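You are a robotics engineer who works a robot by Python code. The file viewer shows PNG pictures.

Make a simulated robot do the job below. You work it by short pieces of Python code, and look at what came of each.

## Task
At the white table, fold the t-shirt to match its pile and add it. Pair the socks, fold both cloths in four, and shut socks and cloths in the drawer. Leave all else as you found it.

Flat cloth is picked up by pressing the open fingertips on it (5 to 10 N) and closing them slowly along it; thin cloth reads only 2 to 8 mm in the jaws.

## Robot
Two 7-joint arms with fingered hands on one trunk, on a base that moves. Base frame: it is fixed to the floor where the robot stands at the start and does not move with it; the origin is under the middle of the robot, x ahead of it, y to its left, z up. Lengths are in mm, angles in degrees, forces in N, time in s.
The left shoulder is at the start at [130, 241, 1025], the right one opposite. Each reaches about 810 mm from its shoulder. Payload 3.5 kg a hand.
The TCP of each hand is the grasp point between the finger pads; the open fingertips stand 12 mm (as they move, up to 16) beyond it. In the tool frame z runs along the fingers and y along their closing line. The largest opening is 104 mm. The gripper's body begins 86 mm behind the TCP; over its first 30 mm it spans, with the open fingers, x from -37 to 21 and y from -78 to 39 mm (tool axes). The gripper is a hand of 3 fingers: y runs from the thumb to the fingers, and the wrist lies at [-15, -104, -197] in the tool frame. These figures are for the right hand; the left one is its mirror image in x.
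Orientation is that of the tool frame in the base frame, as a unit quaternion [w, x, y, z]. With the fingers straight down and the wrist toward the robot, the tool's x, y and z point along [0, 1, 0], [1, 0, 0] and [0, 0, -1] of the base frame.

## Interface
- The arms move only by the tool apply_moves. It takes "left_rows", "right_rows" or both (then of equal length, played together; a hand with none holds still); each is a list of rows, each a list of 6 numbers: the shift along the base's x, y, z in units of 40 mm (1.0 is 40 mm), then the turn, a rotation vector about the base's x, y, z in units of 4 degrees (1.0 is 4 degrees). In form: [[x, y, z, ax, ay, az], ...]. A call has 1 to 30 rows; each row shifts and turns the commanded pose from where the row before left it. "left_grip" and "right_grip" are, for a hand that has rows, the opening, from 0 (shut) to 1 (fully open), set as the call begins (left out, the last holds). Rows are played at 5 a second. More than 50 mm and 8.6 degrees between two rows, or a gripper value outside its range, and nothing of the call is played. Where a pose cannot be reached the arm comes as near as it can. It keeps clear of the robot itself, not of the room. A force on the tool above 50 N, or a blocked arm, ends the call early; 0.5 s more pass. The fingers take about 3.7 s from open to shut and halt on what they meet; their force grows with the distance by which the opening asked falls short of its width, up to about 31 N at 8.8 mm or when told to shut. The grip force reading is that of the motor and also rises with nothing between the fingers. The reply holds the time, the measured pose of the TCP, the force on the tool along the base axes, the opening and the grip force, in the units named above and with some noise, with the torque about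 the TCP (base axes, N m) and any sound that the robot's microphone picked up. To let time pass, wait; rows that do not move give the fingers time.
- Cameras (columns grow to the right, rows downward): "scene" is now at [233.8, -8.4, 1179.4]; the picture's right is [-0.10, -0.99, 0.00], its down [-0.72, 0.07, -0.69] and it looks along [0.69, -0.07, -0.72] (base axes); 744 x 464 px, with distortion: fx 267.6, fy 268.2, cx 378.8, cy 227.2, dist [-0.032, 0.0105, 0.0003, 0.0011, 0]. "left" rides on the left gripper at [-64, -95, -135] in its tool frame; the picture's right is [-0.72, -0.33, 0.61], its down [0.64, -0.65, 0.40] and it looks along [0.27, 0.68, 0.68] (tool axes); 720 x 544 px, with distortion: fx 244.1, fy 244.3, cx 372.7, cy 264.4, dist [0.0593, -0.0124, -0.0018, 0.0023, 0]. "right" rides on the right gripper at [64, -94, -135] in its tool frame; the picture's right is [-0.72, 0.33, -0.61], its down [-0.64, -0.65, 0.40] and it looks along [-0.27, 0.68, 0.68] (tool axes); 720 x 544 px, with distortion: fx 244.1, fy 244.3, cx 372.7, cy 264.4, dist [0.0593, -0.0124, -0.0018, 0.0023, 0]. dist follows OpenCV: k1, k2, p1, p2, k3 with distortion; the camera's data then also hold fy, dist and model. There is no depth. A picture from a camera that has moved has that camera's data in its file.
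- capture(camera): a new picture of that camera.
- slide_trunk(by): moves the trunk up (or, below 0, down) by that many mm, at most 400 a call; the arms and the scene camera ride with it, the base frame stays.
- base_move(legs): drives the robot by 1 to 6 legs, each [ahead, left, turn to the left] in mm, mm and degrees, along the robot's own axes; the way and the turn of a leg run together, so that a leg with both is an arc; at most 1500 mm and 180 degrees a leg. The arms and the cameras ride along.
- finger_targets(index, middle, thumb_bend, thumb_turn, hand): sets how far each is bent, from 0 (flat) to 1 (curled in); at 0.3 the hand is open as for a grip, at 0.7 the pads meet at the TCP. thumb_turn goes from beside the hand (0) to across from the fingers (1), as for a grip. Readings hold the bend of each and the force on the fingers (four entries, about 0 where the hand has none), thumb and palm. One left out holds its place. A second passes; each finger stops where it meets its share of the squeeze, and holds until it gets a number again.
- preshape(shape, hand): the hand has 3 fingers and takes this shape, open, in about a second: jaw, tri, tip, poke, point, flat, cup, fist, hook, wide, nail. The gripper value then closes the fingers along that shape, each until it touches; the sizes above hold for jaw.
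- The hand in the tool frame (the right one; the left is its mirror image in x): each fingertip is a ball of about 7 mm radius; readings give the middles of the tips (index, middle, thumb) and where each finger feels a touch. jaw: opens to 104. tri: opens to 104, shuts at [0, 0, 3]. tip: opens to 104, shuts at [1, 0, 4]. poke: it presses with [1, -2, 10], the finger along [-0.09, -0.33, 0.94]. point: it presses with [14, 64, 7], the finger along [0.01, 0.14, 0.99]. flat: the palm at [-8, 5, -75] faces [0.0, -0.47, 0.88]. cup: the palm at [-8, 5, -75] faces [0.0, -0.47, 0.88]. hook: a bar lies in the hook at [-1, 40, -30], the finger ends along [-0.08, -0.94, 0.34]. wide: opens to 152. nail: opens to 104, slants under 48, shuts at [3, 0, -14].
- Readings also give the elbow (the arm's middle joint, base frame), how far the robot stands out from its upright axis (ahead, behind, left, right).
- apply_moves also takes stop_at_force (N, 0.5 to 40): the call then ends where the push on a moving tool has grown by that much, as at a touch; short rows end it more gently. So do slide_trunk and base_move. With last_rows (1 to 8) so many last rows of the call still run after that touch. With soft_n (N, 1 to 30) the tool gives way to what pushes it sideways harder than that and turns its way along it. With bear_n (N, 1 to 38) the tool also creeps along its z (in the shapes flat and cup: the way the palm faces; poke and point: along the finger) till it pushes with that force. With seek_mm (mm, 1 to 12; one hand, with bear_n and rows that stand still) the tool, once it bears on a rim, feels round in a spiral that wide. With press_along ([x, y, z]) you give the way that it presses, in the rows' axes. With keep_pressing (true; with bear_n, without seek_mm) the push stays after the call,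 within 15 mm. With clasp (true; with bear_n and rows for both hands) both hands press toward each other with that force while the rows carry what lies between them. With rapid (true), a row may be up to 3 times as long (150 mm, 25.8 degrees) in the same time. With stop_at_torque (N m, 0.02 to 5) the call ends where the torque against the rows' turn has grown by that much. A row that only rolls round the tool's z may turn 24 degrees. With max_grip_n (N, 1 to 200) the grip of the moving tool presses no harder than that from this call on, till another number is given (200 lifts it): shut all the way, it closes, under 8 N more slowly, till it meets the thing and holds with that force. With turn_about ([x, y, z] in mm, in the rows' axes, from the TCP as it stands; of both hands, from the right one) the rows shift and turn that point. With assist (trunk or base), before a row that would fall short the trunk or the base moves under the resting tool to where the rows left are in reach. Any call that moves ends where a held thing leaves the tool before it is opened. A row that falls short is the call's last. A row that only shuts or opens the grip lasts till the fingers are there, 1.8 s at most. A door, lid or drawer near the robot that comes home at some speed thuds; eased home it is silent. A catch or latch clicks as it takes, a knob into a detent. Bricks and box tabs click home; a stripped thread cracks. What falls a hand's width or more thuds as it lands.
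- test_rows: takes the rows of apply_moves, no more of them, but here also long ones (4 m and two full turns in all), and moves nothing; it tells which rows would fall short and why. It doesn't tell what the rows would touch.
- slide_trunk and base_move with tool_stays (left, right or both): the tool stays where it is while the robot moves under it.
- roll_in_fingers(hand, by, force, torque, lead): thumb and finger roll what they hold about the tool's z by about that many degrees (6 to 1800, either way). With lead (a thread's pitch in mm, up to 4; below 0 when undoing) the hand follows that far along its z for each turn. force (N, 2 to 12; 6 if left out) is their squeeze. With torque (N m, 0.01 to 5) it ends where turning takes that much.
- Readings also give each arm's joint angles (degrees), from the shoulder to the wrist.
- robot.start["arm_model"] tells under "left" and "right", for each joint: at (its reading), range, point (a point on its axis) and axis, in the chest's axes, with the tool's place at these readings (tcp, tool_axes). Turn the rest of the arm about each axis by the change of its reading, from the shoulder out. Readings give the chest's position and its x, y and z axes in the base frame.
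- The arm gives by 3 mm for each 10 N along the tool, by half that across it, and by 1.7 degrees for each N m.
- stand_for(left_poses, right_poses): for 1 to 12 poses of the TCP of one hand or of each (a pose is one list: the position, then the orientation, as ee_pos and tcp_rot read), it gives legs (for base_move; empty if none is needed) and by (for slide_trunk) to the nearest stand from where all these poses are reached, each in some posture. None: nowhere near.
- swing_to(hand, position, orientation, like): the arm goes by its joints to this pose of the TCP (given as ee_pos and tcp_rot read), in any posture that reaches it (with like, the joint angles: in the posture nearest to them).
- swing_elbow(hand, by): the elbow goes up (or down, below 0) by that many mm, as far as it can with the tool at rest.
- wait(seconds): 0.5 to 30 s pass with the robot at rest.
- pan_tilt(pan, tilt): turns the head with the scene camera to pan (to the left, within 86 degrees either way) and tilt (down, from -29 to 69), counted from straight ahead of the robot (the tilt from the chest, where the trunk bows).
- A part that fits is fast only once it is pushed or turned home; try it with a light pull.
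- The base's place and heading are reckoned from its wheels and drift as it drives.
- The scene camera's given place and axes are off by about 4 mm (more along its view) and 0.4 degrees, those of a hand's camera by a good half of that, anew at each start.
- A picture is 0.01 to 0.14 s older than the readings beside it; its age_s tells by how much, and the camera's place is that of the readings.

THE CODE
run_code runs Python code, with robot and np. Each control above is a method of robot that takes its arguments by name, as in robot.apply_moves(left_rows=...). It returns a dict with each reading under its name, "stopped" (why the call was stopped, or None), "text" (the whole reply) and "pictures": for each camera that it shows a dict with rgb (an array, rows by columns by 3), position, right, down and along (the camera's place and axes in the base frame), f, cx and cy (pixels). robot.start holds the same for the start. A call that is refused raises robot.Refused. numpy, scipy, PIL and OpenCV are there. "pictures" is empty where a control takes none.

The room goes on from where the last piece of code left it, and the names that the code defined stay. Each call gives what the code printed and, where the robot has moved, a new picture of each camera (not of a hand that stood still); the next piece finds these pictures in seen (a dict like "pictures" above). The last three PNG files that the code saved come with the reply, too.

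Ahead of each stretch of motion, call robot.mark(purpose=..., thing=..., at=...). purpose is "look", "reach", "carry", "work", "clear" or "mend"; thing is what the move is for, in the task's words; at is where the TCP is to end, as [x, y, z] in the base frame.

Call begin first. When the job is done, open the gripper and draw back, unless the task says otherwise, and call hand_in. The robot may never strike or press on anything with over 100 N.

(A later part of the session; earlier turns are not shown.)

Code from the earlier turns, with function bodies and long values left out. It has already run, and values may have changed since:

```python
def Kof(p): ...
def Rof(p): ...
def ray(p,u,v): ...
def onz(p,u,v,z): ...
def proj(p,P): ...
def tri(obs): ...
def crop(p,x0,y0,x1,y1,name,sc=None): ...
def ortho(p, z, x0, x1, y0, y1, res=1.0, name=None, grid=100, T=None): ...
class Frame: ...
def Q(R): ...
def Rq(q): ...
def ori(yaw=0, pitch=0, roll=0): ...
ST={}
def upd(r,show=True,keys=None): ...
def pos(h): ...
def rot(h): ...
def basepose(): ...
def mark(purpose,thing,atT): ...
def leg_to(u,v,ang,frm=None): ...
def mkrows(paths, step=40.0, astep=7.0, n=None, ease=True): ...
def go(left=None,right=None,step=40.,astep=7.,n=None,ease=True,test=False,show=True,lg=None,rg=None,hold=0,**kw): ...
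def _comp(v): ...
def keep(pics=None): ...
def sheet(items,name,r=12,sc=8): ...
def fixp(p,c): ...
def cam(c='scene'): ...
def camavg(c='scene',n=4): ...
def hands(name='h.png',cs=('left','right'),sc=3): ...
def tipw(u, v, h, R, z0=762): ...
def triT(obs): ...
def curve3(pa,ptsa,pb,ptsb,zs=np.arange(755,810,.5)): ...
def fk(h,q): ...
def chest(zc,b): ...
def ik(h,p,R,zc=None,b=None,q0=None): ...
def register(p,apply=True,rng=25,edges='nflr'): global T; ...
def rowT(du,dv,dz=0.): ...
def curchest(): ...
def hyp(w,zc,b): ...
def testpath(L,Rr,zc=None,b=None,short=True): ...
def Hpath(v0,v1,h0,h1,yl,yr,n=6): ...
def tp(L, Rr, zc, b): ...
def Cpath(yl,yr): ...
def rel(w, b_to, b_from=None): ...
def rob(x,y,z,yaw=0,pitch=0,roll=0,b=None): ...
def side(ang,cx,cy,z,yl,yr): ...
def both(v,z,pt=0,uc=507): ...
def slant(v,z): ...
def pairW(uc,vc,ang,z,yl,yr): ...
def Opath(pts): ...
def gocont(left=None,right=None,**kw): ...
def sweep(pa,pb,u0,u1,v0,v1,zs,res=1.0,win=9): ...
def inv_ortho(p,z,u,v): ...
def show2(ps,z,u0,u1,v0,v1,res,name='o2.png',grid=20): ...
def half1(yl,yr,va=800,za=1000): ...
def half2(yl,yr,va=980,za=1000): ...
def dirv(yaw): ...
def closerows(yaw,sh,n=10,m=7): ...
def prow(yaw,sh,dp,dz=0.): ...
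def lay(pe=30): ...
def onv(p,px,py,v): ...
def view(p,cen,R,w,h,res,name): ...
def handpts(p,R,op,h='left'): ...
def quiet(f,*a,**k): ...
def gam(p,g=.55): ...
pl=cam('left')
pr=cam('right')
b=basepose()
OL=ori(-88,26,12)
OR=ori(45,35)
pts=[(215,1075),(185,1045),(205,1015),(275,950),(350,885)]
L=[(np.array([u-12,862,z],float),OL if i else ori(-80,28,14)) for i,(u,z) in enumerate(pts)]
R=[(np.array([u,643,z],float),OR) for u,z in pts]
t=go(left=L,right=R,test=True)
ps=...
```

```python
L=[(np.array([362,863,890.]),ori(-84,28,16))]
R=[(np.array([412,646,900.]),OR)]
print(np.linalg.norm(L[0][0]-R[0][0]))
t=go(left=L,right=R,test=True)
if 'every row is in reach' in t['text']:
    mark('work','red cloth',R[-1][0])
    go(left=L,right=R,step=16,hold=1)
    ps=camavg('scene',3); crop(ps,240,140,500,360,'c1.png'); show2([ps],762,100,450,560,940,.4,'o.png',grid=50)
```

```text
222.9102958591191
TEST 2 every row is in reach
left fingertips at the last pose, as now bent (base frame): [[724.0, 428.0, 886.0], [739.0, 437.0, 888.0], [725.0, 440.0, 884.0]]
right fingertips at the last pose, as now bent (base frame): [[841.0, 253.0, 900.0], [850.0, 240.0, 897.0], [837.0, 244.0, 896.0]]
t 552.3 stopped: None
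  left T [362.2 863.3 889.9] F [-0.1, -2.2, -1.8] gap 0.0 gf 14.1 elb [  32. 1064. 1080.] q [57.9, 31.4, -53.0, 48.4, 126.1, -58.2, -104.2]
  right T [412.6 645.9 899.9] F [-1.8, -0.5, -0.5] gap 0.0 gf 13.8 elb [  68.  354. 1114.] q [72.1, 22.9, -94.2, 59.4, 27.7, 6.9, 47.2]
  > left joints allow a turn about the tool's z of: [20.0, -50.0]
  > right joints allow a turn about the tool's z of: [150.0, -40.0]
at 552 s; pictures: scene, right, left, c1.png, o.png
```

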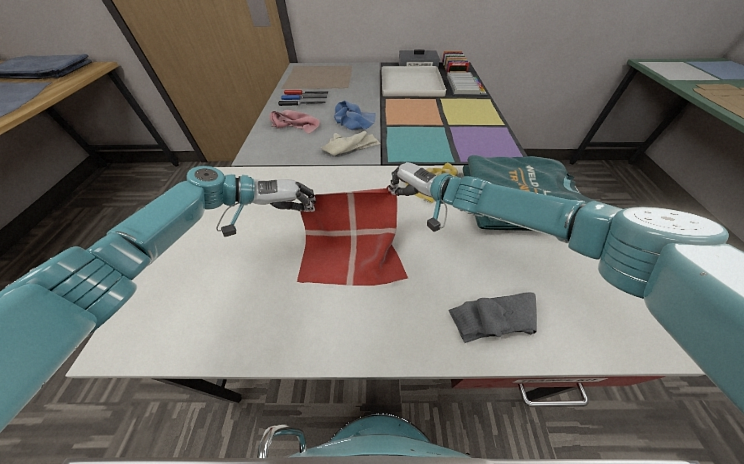

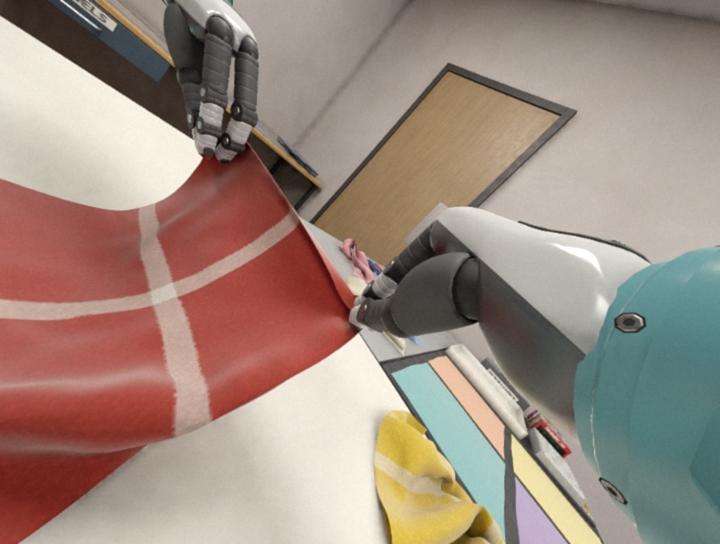

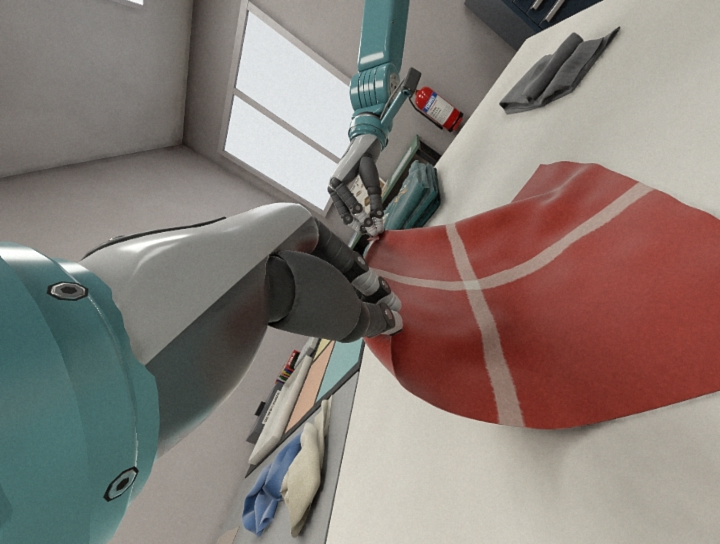

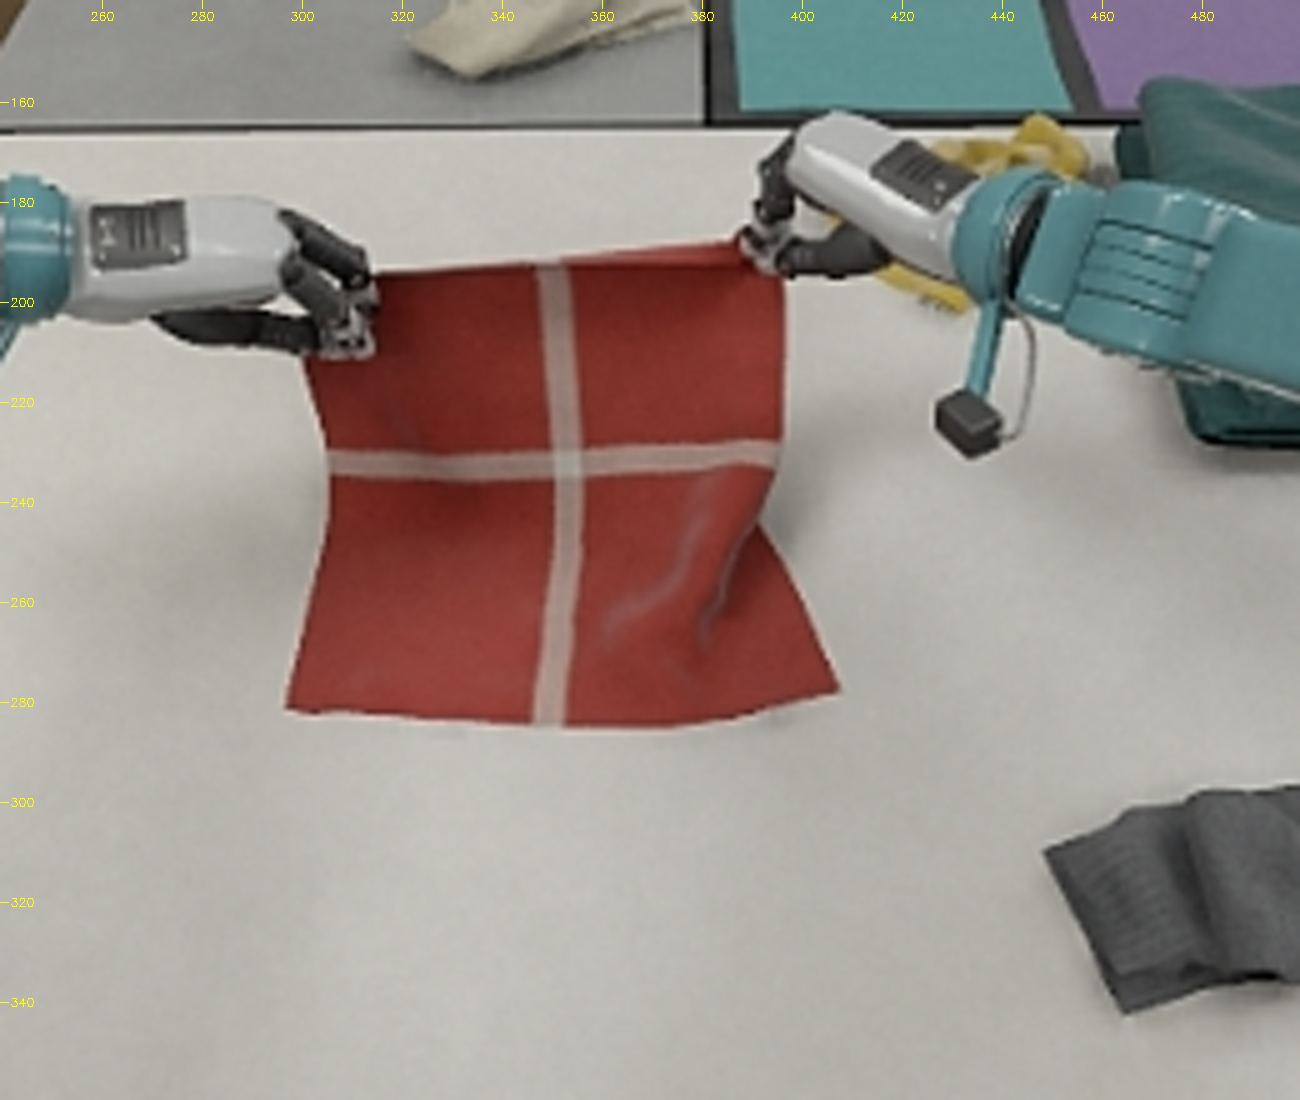

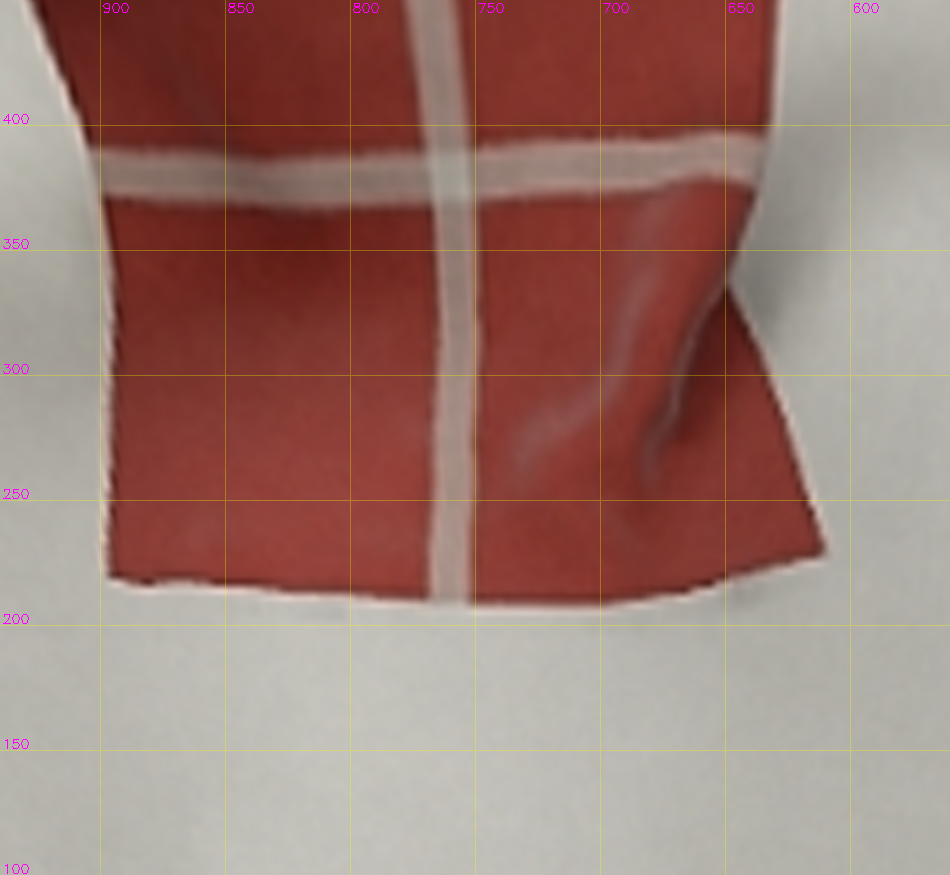

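```python
L=[(np.array([385,860,895.]),ori(-80,30,18))]
R=[(np.array([445,647,918.]),ori(42,37))]
print(np.linalg.norm(L[0][0]-R[0][0]))
t=go(left=L,right=R,test=True)
if 'every row is in reach' in t['text']:
    mark('work','red cloth',R[-1][0])
    go(left=L,right=R,step=16,hold=1)
    ps=camavg('scene',3); show2([ps],762,150,500,560,940,.4,'o.png',grid=50)
```

```text
222.48145990171855
TEST 2 every row is in reach
left fingertips at the last pose, as now bent (base frame): [[748.0, 432.0, 892.0], [761.0, 442.0, 894.0], [747.0, 444.0, 889.0]]
right fingertips at the last pose, as now bent (base frame): [[872.0, 264.0, 919.0], [880.0, 250.0, 916.0], [868.0, 255.0, 913.0]]
t 553.5 stopped: None
  left T [385.2 860.1 894.8] F [0.2, -2.4, -1.5] gap 0.0 gf 14.6 elb [  37. 1053. 1078.] q [58.0, 28.9, -50.7, 45.1, 126.5, -54.9, -105.2]
  right T [445.3 647.  917.6] F [-1.9, -0.3, -0.5] gap 0.0 gf 14.5 elb [  79.  377. 1121.] q [74.2, 18.3, -94.8, 50.6, 28.8, 9.2, 49.5]
  > left joints allow a turn about the tool's z of: [20.0, -80.0]
  > right joints allow a turn about the tool's z of: [130.0, -20.0]
at 554 s; pictures: scene, right, left, o.png
```

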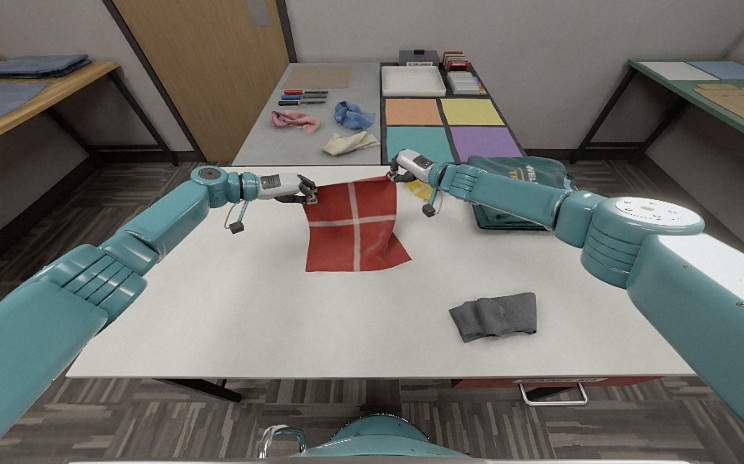

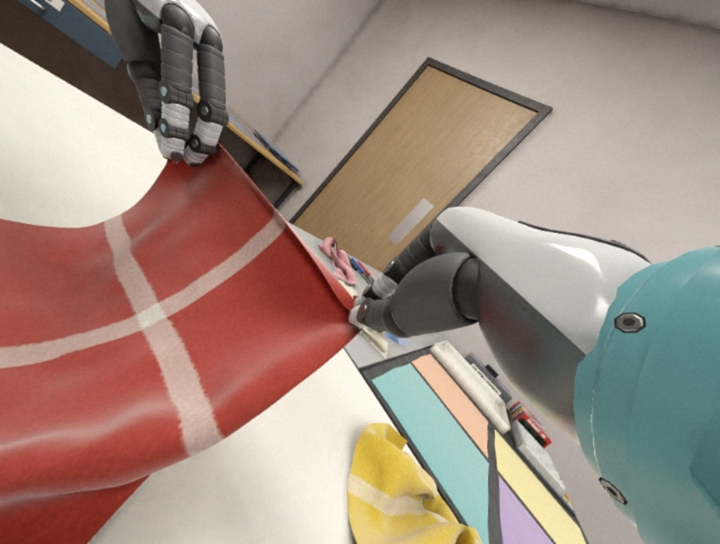

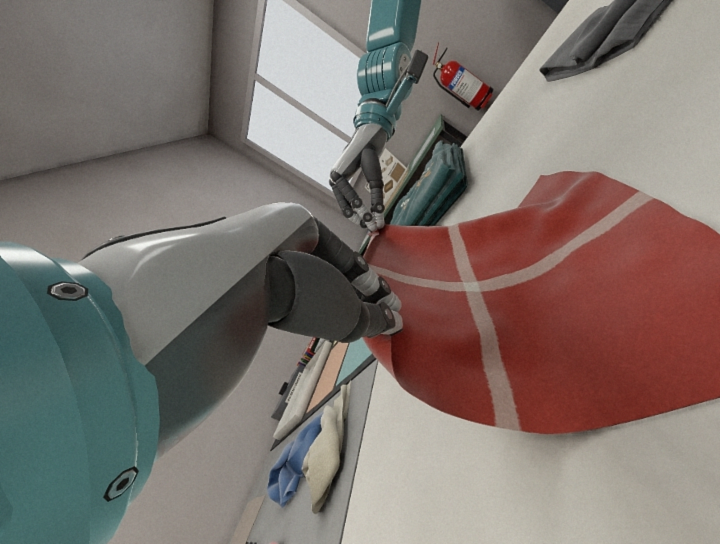

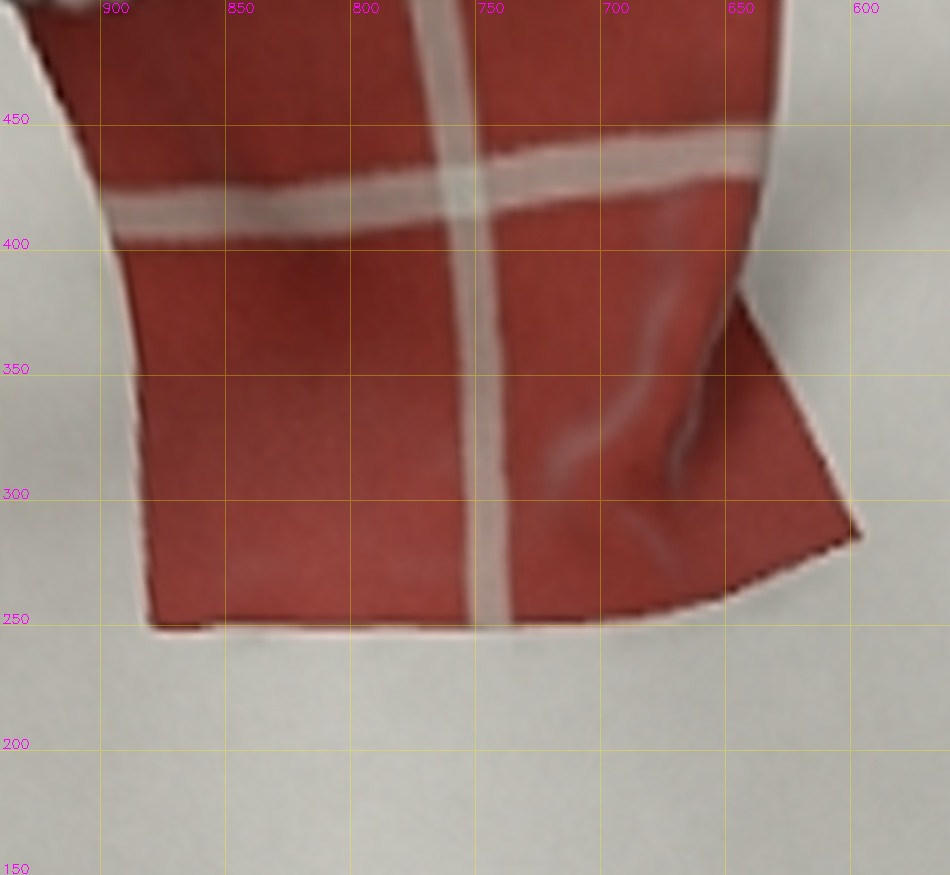

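```python
L=[(np.array([402,868,850.]),ori(-72,32,20))]
R=[(np.array([440,652,850.]),ori(40,39))]
print(np.linalg.norm(L[0][0]-R[0][0]))
t=go(left=L,right=R,test=True)
if 'every row is in reach' in t['text']:
    mark('work','red cloth',R[-1][0])
    go(left=L,right=R,step=16,hold=2)
    ps=camavg('scene',3); show2([ps],762,150,500,560,940,.4,'o.png',grid=50)
```

```text
219.31712199461307
TEST 3 every row is in reach
left fingertips at the last pose, as now bent (base frame): [[763.0, 444.0, 847.0], [775.0, 456.0, 850.0], [761.0, 456.0, 844.0]]
right fingertips at the last pose, as now bent (base frame): [[866.0, 267.0, 852.0], [874.0, 253.0, 848.0], [862.0, 259.0, 845.0]]
t 555.5 stopped: None
  left T [401.5 866.9 849.6] F [0.9, -3.3, -1.9] gap 0.0 gf 13.8 elb [  30. 1032. 1055.] q [53.1, 24.3, -44.8, 38.5, 127.7, -47.7, -113.7]
  right T [438.9 652.8 849.8] F [-2.0, 1.9, 0.2] gap 0.0 gf 13.9 elb [  60.  423. 1072.] q [63.3, 9.6, -85.2, 34.0, 26.7, 17.6, 40.5]
  > left_mean force: [0.91, -3.34, -1.76]
  > right_mean force: [-2.26, 1.67, 0.22]
  > left joints allow a turn about the tool's z of: [10.0, -80.0]
  > right joints allow a turn about the tool's z of: [40.0, -10.0]
at 556 s; pictures: scene, right, left, o.png
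```

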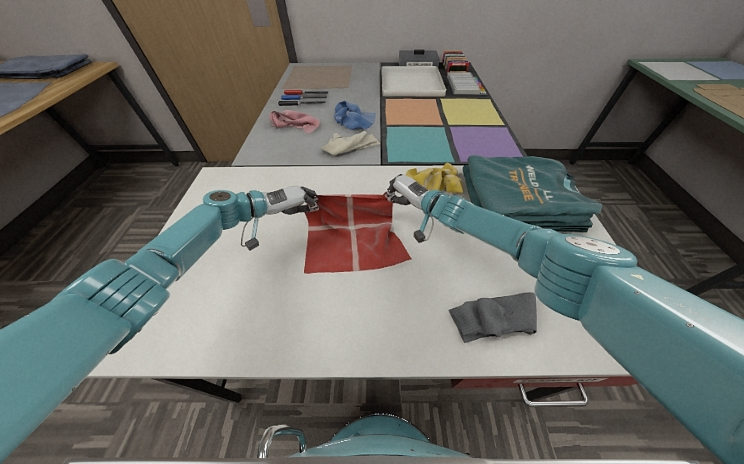

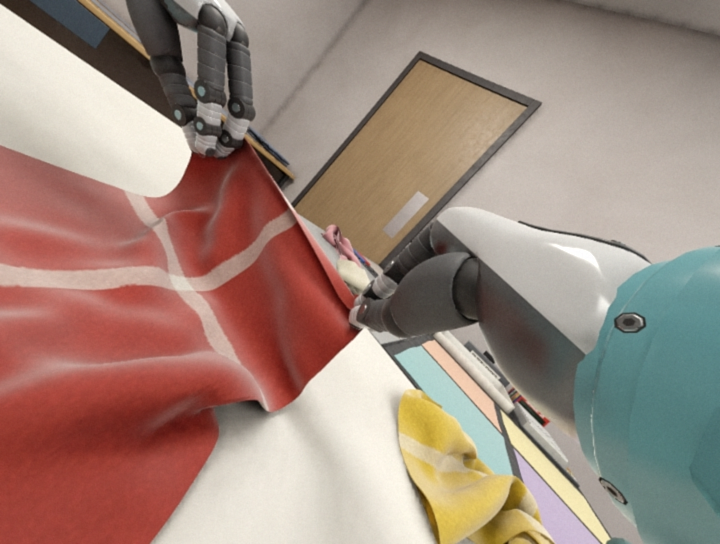

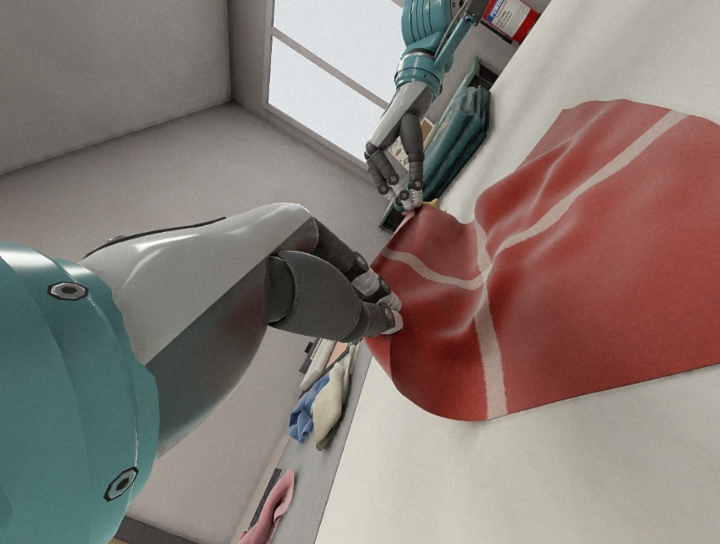

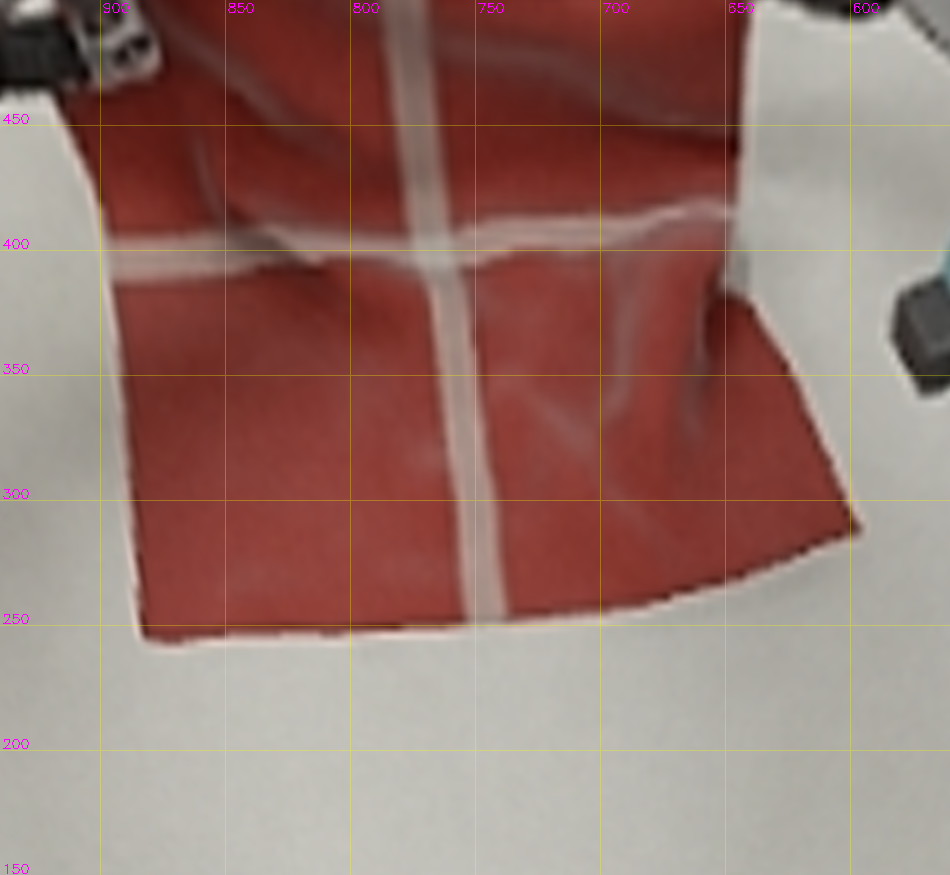

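```python
L=[(np.array([355,862,868.]),ori(-80,30,18)),(np.array([305,856,842.]),ori(-86,28,16)),(np.array([275,853,805.]),ori(-90,28,16))]
R=[(np.array([382,641,876.]),ori(42,37)),(np.array([328,634,848.]),ori(45,35)),(np.array([295,629,805.]),ori(45,35))]
print([np.linalg.norm(a[0]-b[0]).round() for a,b in zip(L,R)])
t=go(left=L,right=R,test=True)
if 'every row is in reach' in t['text']:
    mark('work','red cloth',R[-1][0])
    go(left=L,right=R,step=18,hold=2)
    ps=camavg('scene',3); show2([ps],765,150,500,560,940,.4,'o.png',grid=50)
```

```text
[np.float64(223.0), np.float64(223.0), np.float64(225.0)]
TEST 6 every row is in reach
left fingertips at the last pose, as now bent (base frame): [[643.0, 393.0, 802.0], [658.0, 400.0, 804.0], [645.0, 405.0, 799.0]]
right fingertips at the last pose, as now bent (base frame): [[735.0, 201.0, 806.0], [744.0, 188.0, 803.0], [731.0, 192.0, 800.0]]
t 558.6 stopped: None
  left T [275.  853.2 805.5] F [0.6, -4.3, -1.8] gap 0.0 gf 14.1 elb [ -18. 1082. 1038.] q [43.6, 35.1, -52.7, 57.6, 129.0, -56.1, -114.4]
  right T [295.6 628.2 804.7] F [-1.7, 1.7, -0.6] gap 0.0 gf 14.3 elb [ -34.  313. 1014.] q [40.0, 31.0, -67.1, 77.7, 19.1, 1.5, 26.6]
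  > left_mean force: [0.79, -4.17, -2.13]
  > right_mean force: [-1.88, 1.65, -0.34]
  > left joints allow a turn about the tool's z of: [90.0, -90.0]
  > right joints allow a turn about the tool's z of: [50.0, -280.0]
at 559 s; pictures: scene, right, left, o.png
```

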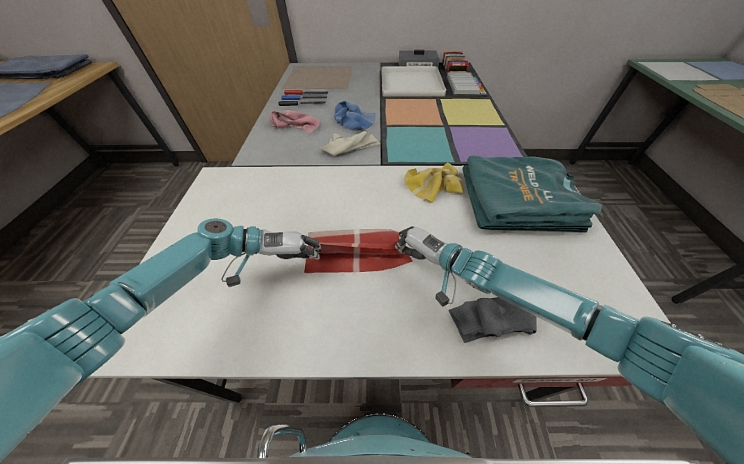

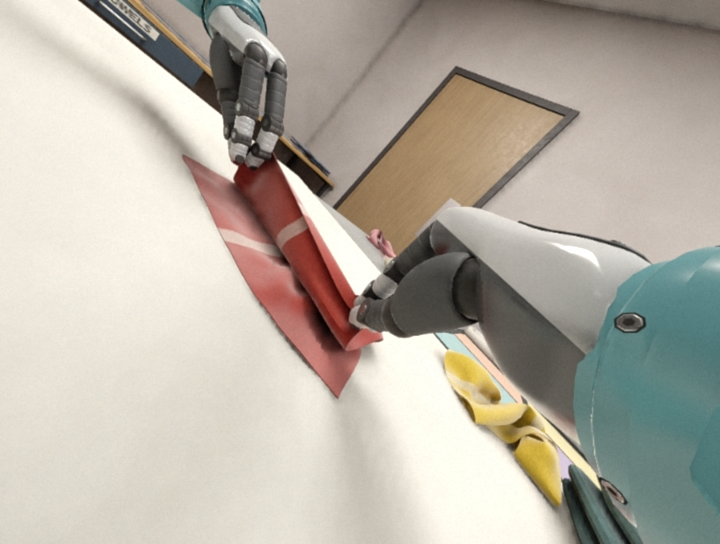

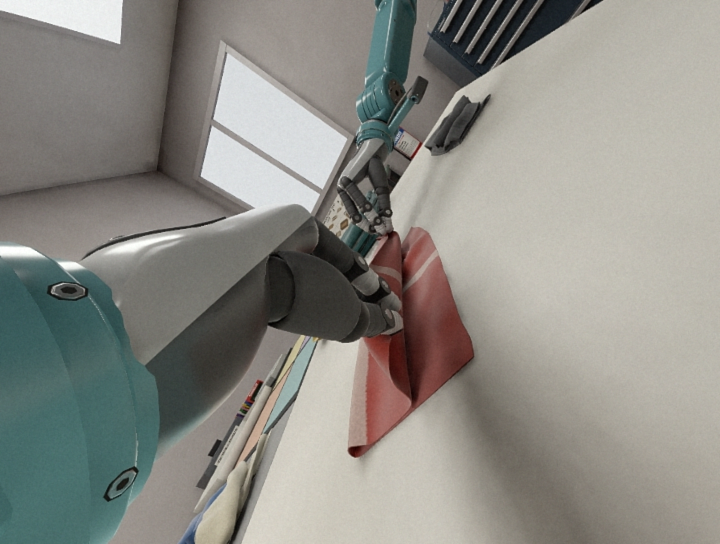

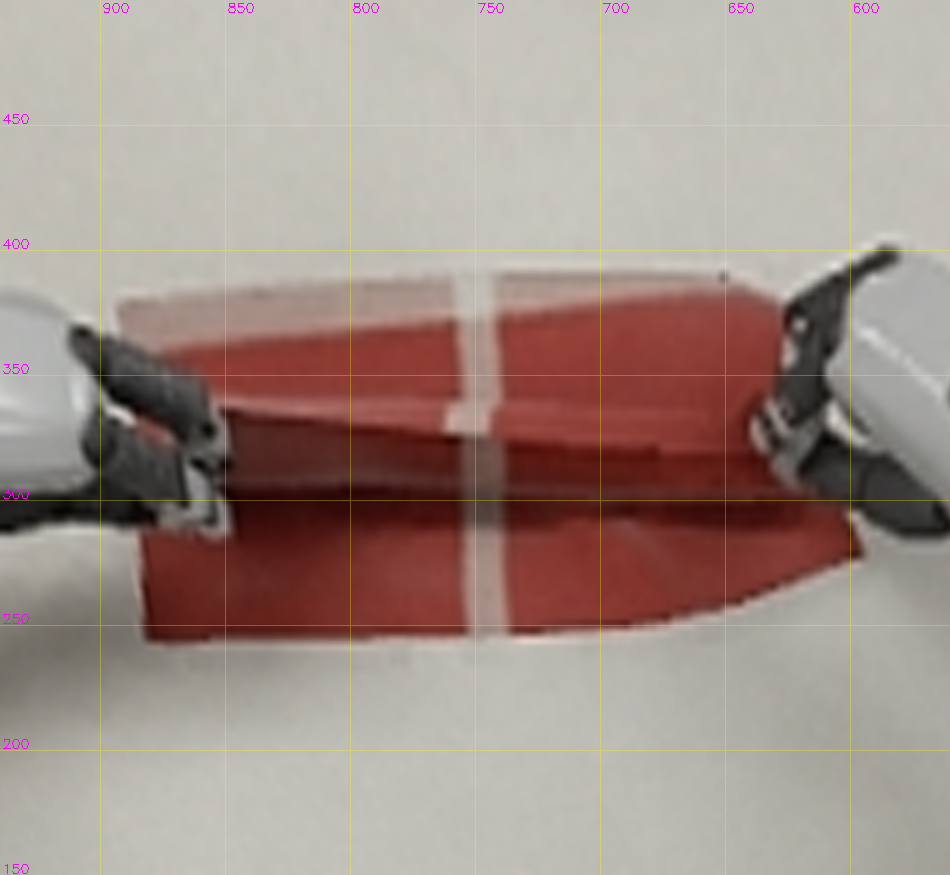

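```python
L=[(np.array([275,856,900.]),ori(-90,28,16)),(np.array([240,858,1010.]),ori(-90,28,16)),(np.array([175,858,1052.]),ori(-90,28,16))]
R=[(np.array([295,634,905.]),ori(35,35)),(np.array([260,638,1018.]),ori(18,35)),(np.array([195,638,1062.]),ori(8,35))]
print([np.linalg.norm(a[0]-b[0]).round() for a,b in zip(L,R)])
t=go(left=L,right=R,test=True)
if 'every row is in reach' in t['text']:
    mark('mend','red cloth',R[-1][0])
    go(left=L,right=R,step=26,hold=3)
    ps=camavg('scene',3); crop(ps,240,140,500,380,'c1.png'); hands()
```

```text
[np.float64(223.0), np.float64(221.0), np.float64(221.0)]
TEST 9 every row is in reach
left fingertips at the last pose, as now bent (base frame): [[546.0, 368.0, 1048.0], [562.0, 375.0, 1050.0], [548.0, 380.0, 1046.0]]
right fingertips at the last pose, as now bent (base frame): [[641.0, 177.0, 1063.0], [640.0, 161.0, 1060.0], [633.0, 172.0, 1057.0]]
t 562.1 stopped: None
  left T [ 174.6  858.6 1052.1] F [1.6, -5.3, -2.0] gap 0.0 gf 14.3 elb [ -91. 1205. 1163.] q [52.1, 70.9, -50.4, 117.2, 127.0, -43.5, -71.4]
  right T [ 194.2  638.1 1062.5] F [-2.4, 3.0, 0.2] gap 0.0 gf 14.1 elb [-56. 405. 966.] q [29.8, 12.0, -49.4, 140.0, -22.2, -91.8, 37.8]
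  > left_mean force: [0.96, -5.2, -2.18]
  > right_mean force: [-2.72, 2.97, 0.03]
  > left joints allow a turn about the tool's z of: [160.0, -20.0]
  > right joints allow a turn about the tool's z of: [40.0, -330.0]
at 563 s; pictures: scene, right, left, c1.png, h.png
```

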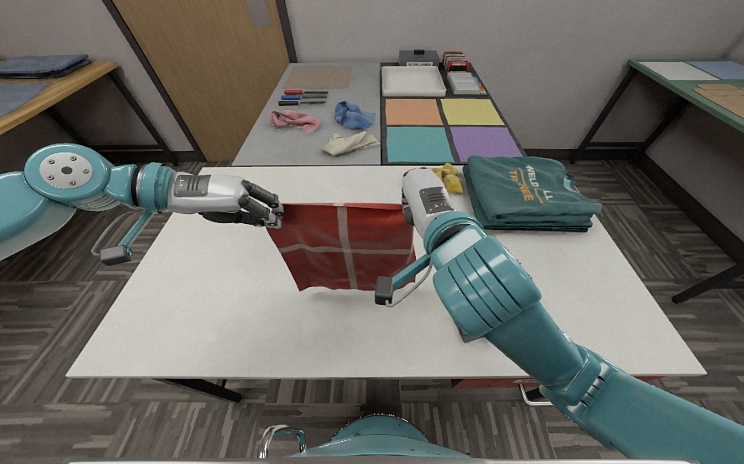

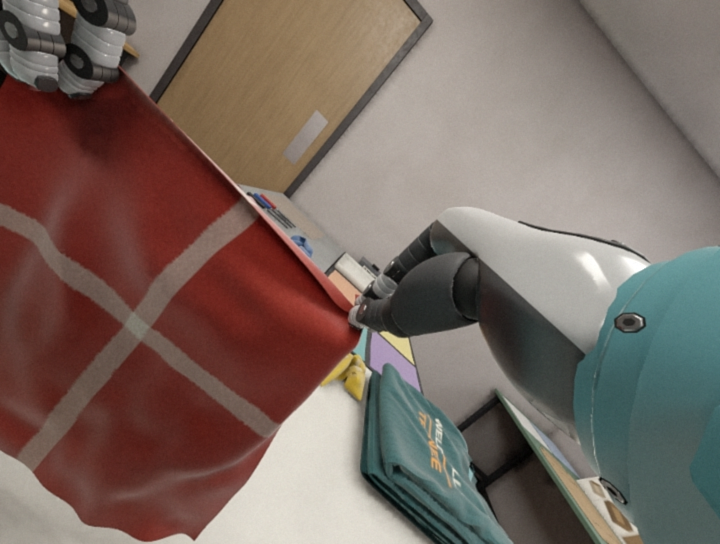

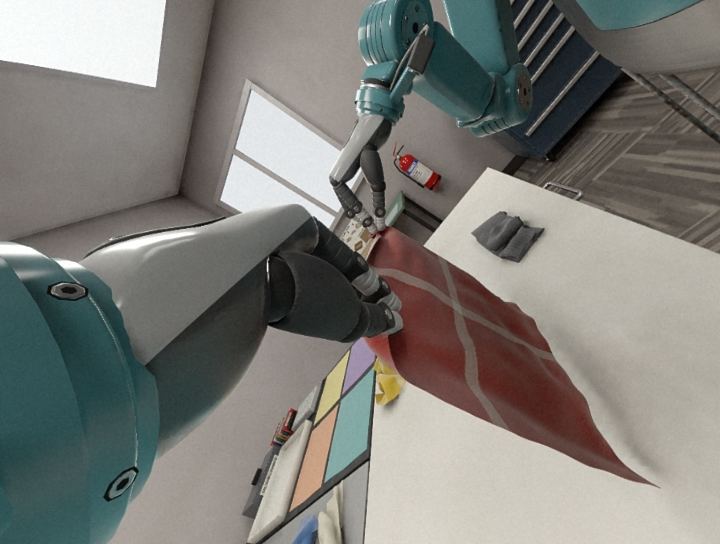

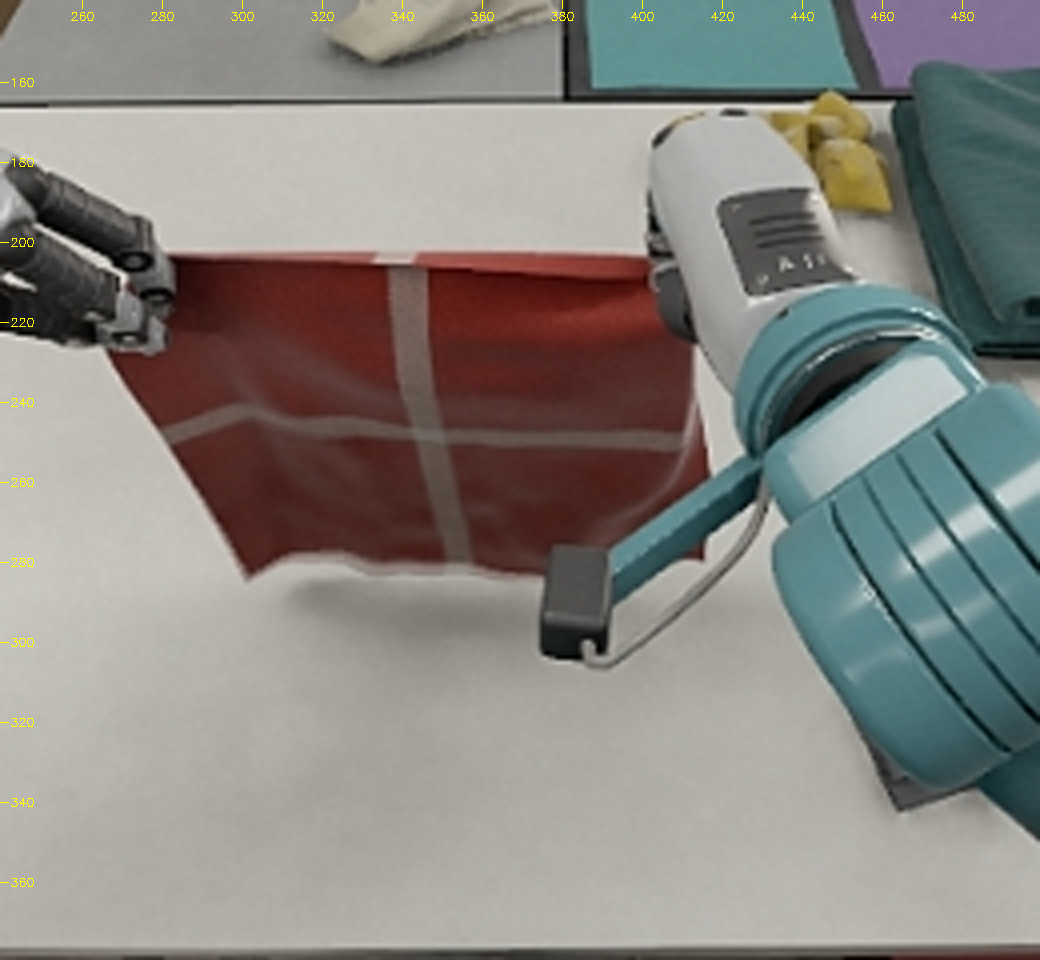

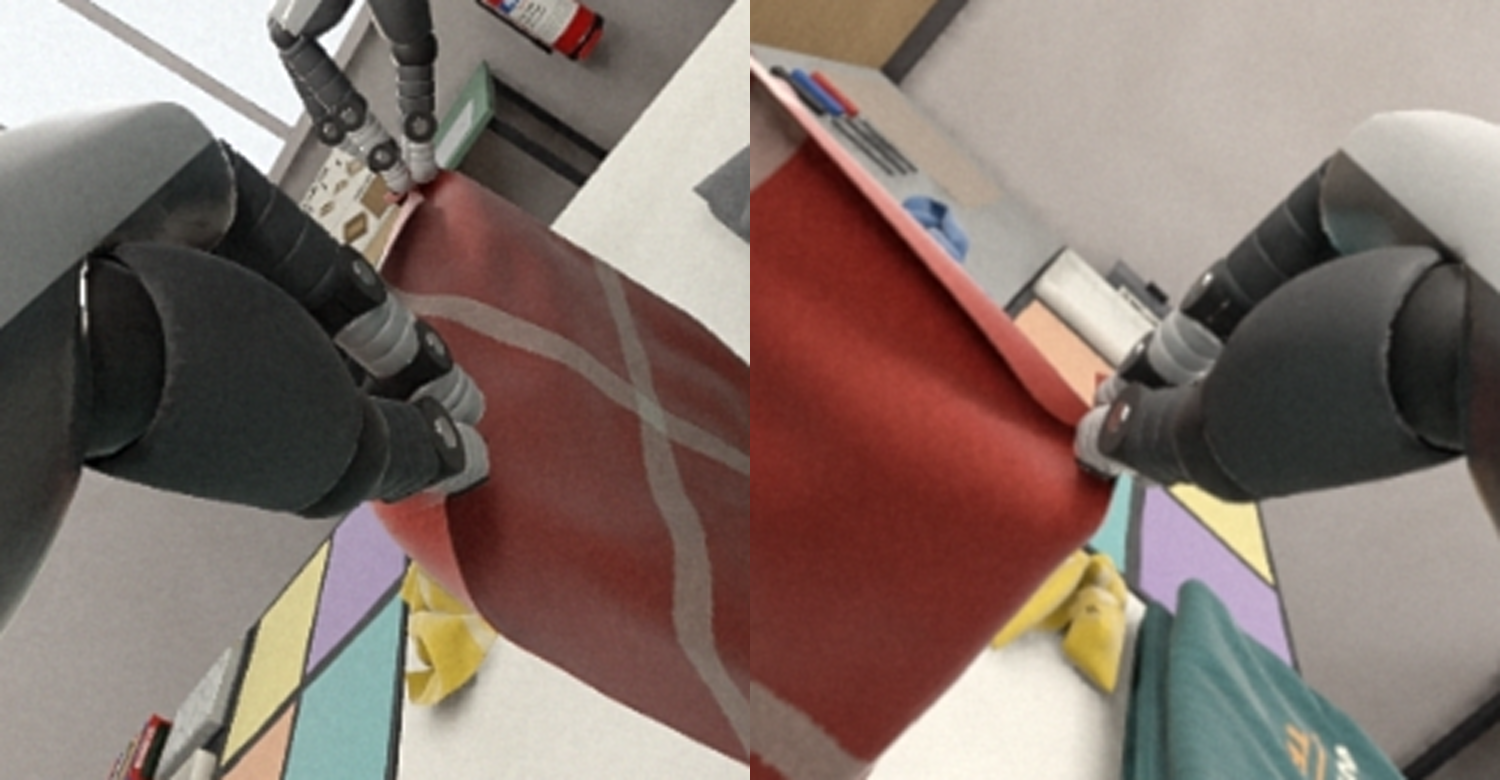

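```python
L=[(np.array([205,858,1018.]),ori(-90,28,16)),(np.array([290,858,945.]),ori(-88,28,16)),(np.array([372,858,862.]),ori(-84,28,18))]
R=[(np.array([225,638,1028.]),ori(4,35)),(np.array([310,638,958.]),ori(-4,35)),(np.array([392,638,876.]),ori(-10,35))]
print([np.linalg.norm(a[0]-b[0]).round() for a,b in zip(L,R)])
t=go(left=L,right=R,test=True)
if 'every row is in reach' in t['text']:
    mark('work','red cloth',R[-1][0])
    go(left=L,right=R,step=22,hold=2)
    ps=camavg('scene',3); show2([ps],762,150,500,560,940,.4,'o.png',grid=50)
```

```text
[np.float64(221.0), np.float64(221.0), np.float64(221.0)]
TEST 9 every row is in reach
left fingertips at the last pose, as now bent (base frame): [[736.0, 426.0, 858.0], [750.0, 435.0, 861.0], [737.0, 438.0, 855.0]]
right fingertips at the last pose, as now bent (base frame): [[831.0, 233.0, 876.0], [824.0, 219.0, 873.0], [821.0, 231.0, 870.0]]
t 568.2 stopped: None
  left T [372.5 856.3 862.7] F [1.2, -5.4, -1.8] gap 0.0 gf 13.9 elb [  44. 1032. 1073.] q [58.0, 24.6, -49.4, 36.0, 125.1, -61.0, -113.1]
  right T [392.1 640.6 877.8] F [-4.1, 4.5, 0.6] gap 0.0 gf 14.2 elb [-15. 474. 990.] q [38.7, -1.3, -47.6, 69.2, -43.5, -57.1, 74.1]
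  > left_mean force: [1.16, -5.44, -1.9]
  > right_mean force: [-3.84, 4.56, 0.2]
  > left joints allow a turn about the tool's z of: [10.0, -80.0]
  > right joints allow a turn about the tool's z of: [40.0, -80.0]
at 568 s; pictures: scene, right, left, o.png
```

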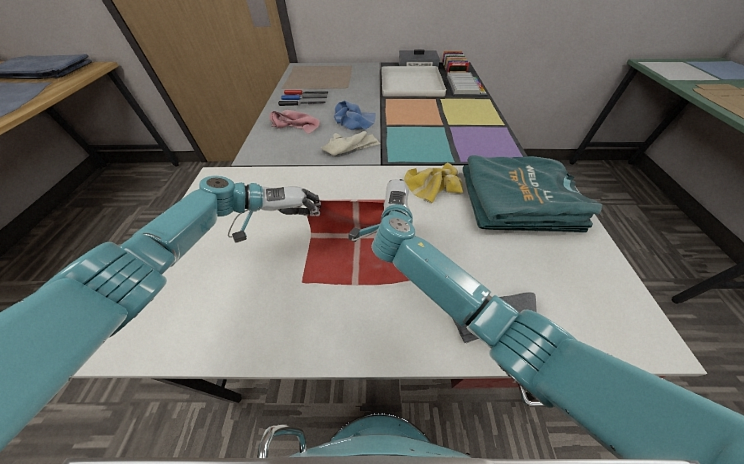

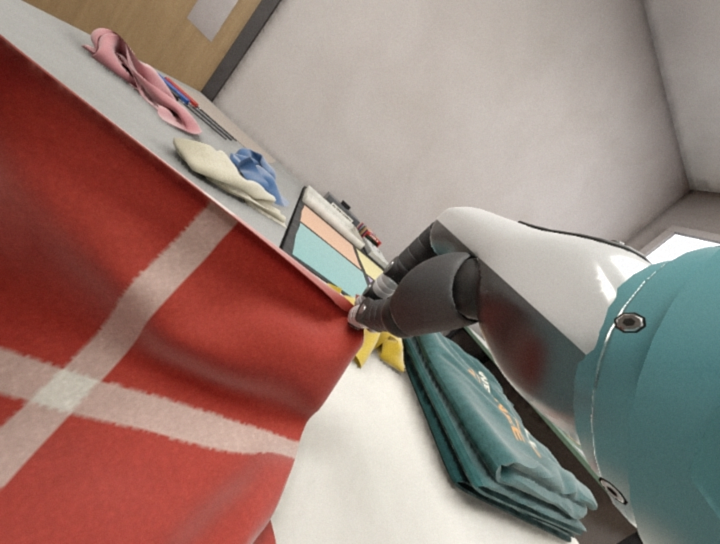

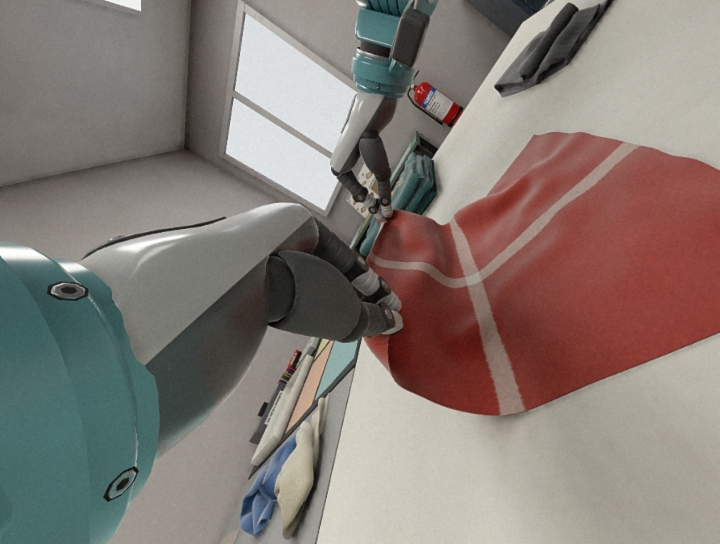

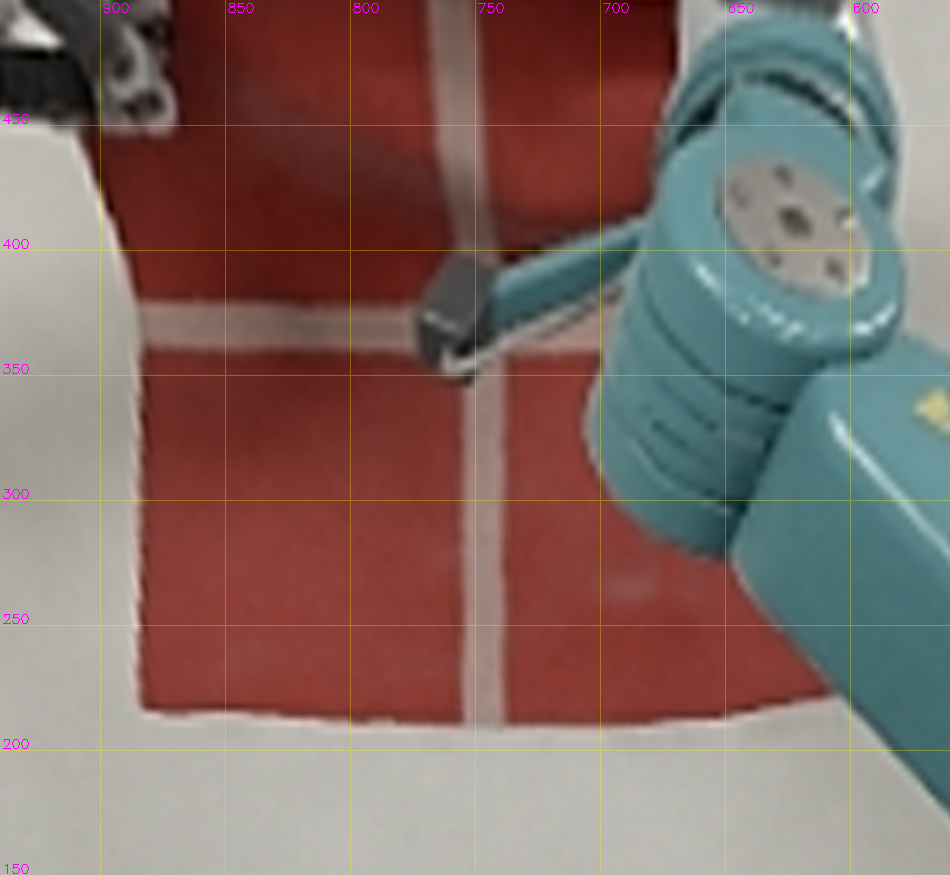

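```python
L=[(np.array([320,856,850.]),ori(-86,28,18)),(np.array([274,855,822.]),ori(-90,28,18)),(np.array([244,854,792.]),ori(-94,28,20))]
R=[(np.array([343,637,866.]),ori(0,35)),(np.array([292,634,837.]),ori(14,35)),(np.array([258,631,796.]),ori(26,35))]
print([np.linalg.norm(a[0]-b[0]).round() for a,b in zip(L,R)])
t=go(left=L,right=R,test=True)
if 'every row is in reach' in t['text']:
    mark('work','red cloth',R[-1][0])
    go(left=L,right=R,step=18,hold=1)
    ps=camavg('scene',3); show2([ps],765,150,450,560,940,.4,'o.png',grid=50); hands()
```

```text
[np.float64(221.0), np.float64(222.0), np.float64(223.0)]
TEST 7 every row is in reach
left fingertips at the last pose, as now bent (base frame): [[613.0, 386.0, 787.0], [628.0, 392.0, 790.0], [615.0, 398.0, 785.0]]
right fingertips at the last pose, as now bent (base frame): [[702.0, 189.0, 795.0], [705.0, 174.0, 791.0], [695.0, 182.0, 789.0]]
t 572.0 stopped: None
  left T [244.4 854.8 791.4] F [1.2, -5.1, -1.5] gap 0.0 gf 14.4 elb [ -45. 1096. 1029.] q [37.2, 38.3, -50.8, 64.9, 129.0, -53.5, -119.4]
  right T [258.5 630.1 795.4] F [-2.0, 3.6, 0.1] gap 0.0 gf 14.3 elb [-105.  337.  965.] q [21.2, 25.5, -53.8, 91.6, -38.2, -23.5, 70.7]
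  > left joints allow a turn about the tool's z of: [110.0, -100.0]
  > right joints allow a turn about the tool's z of: [60.0, -300.0]
at 572 s; pictures: scene, right, left, o.png, h.png
```

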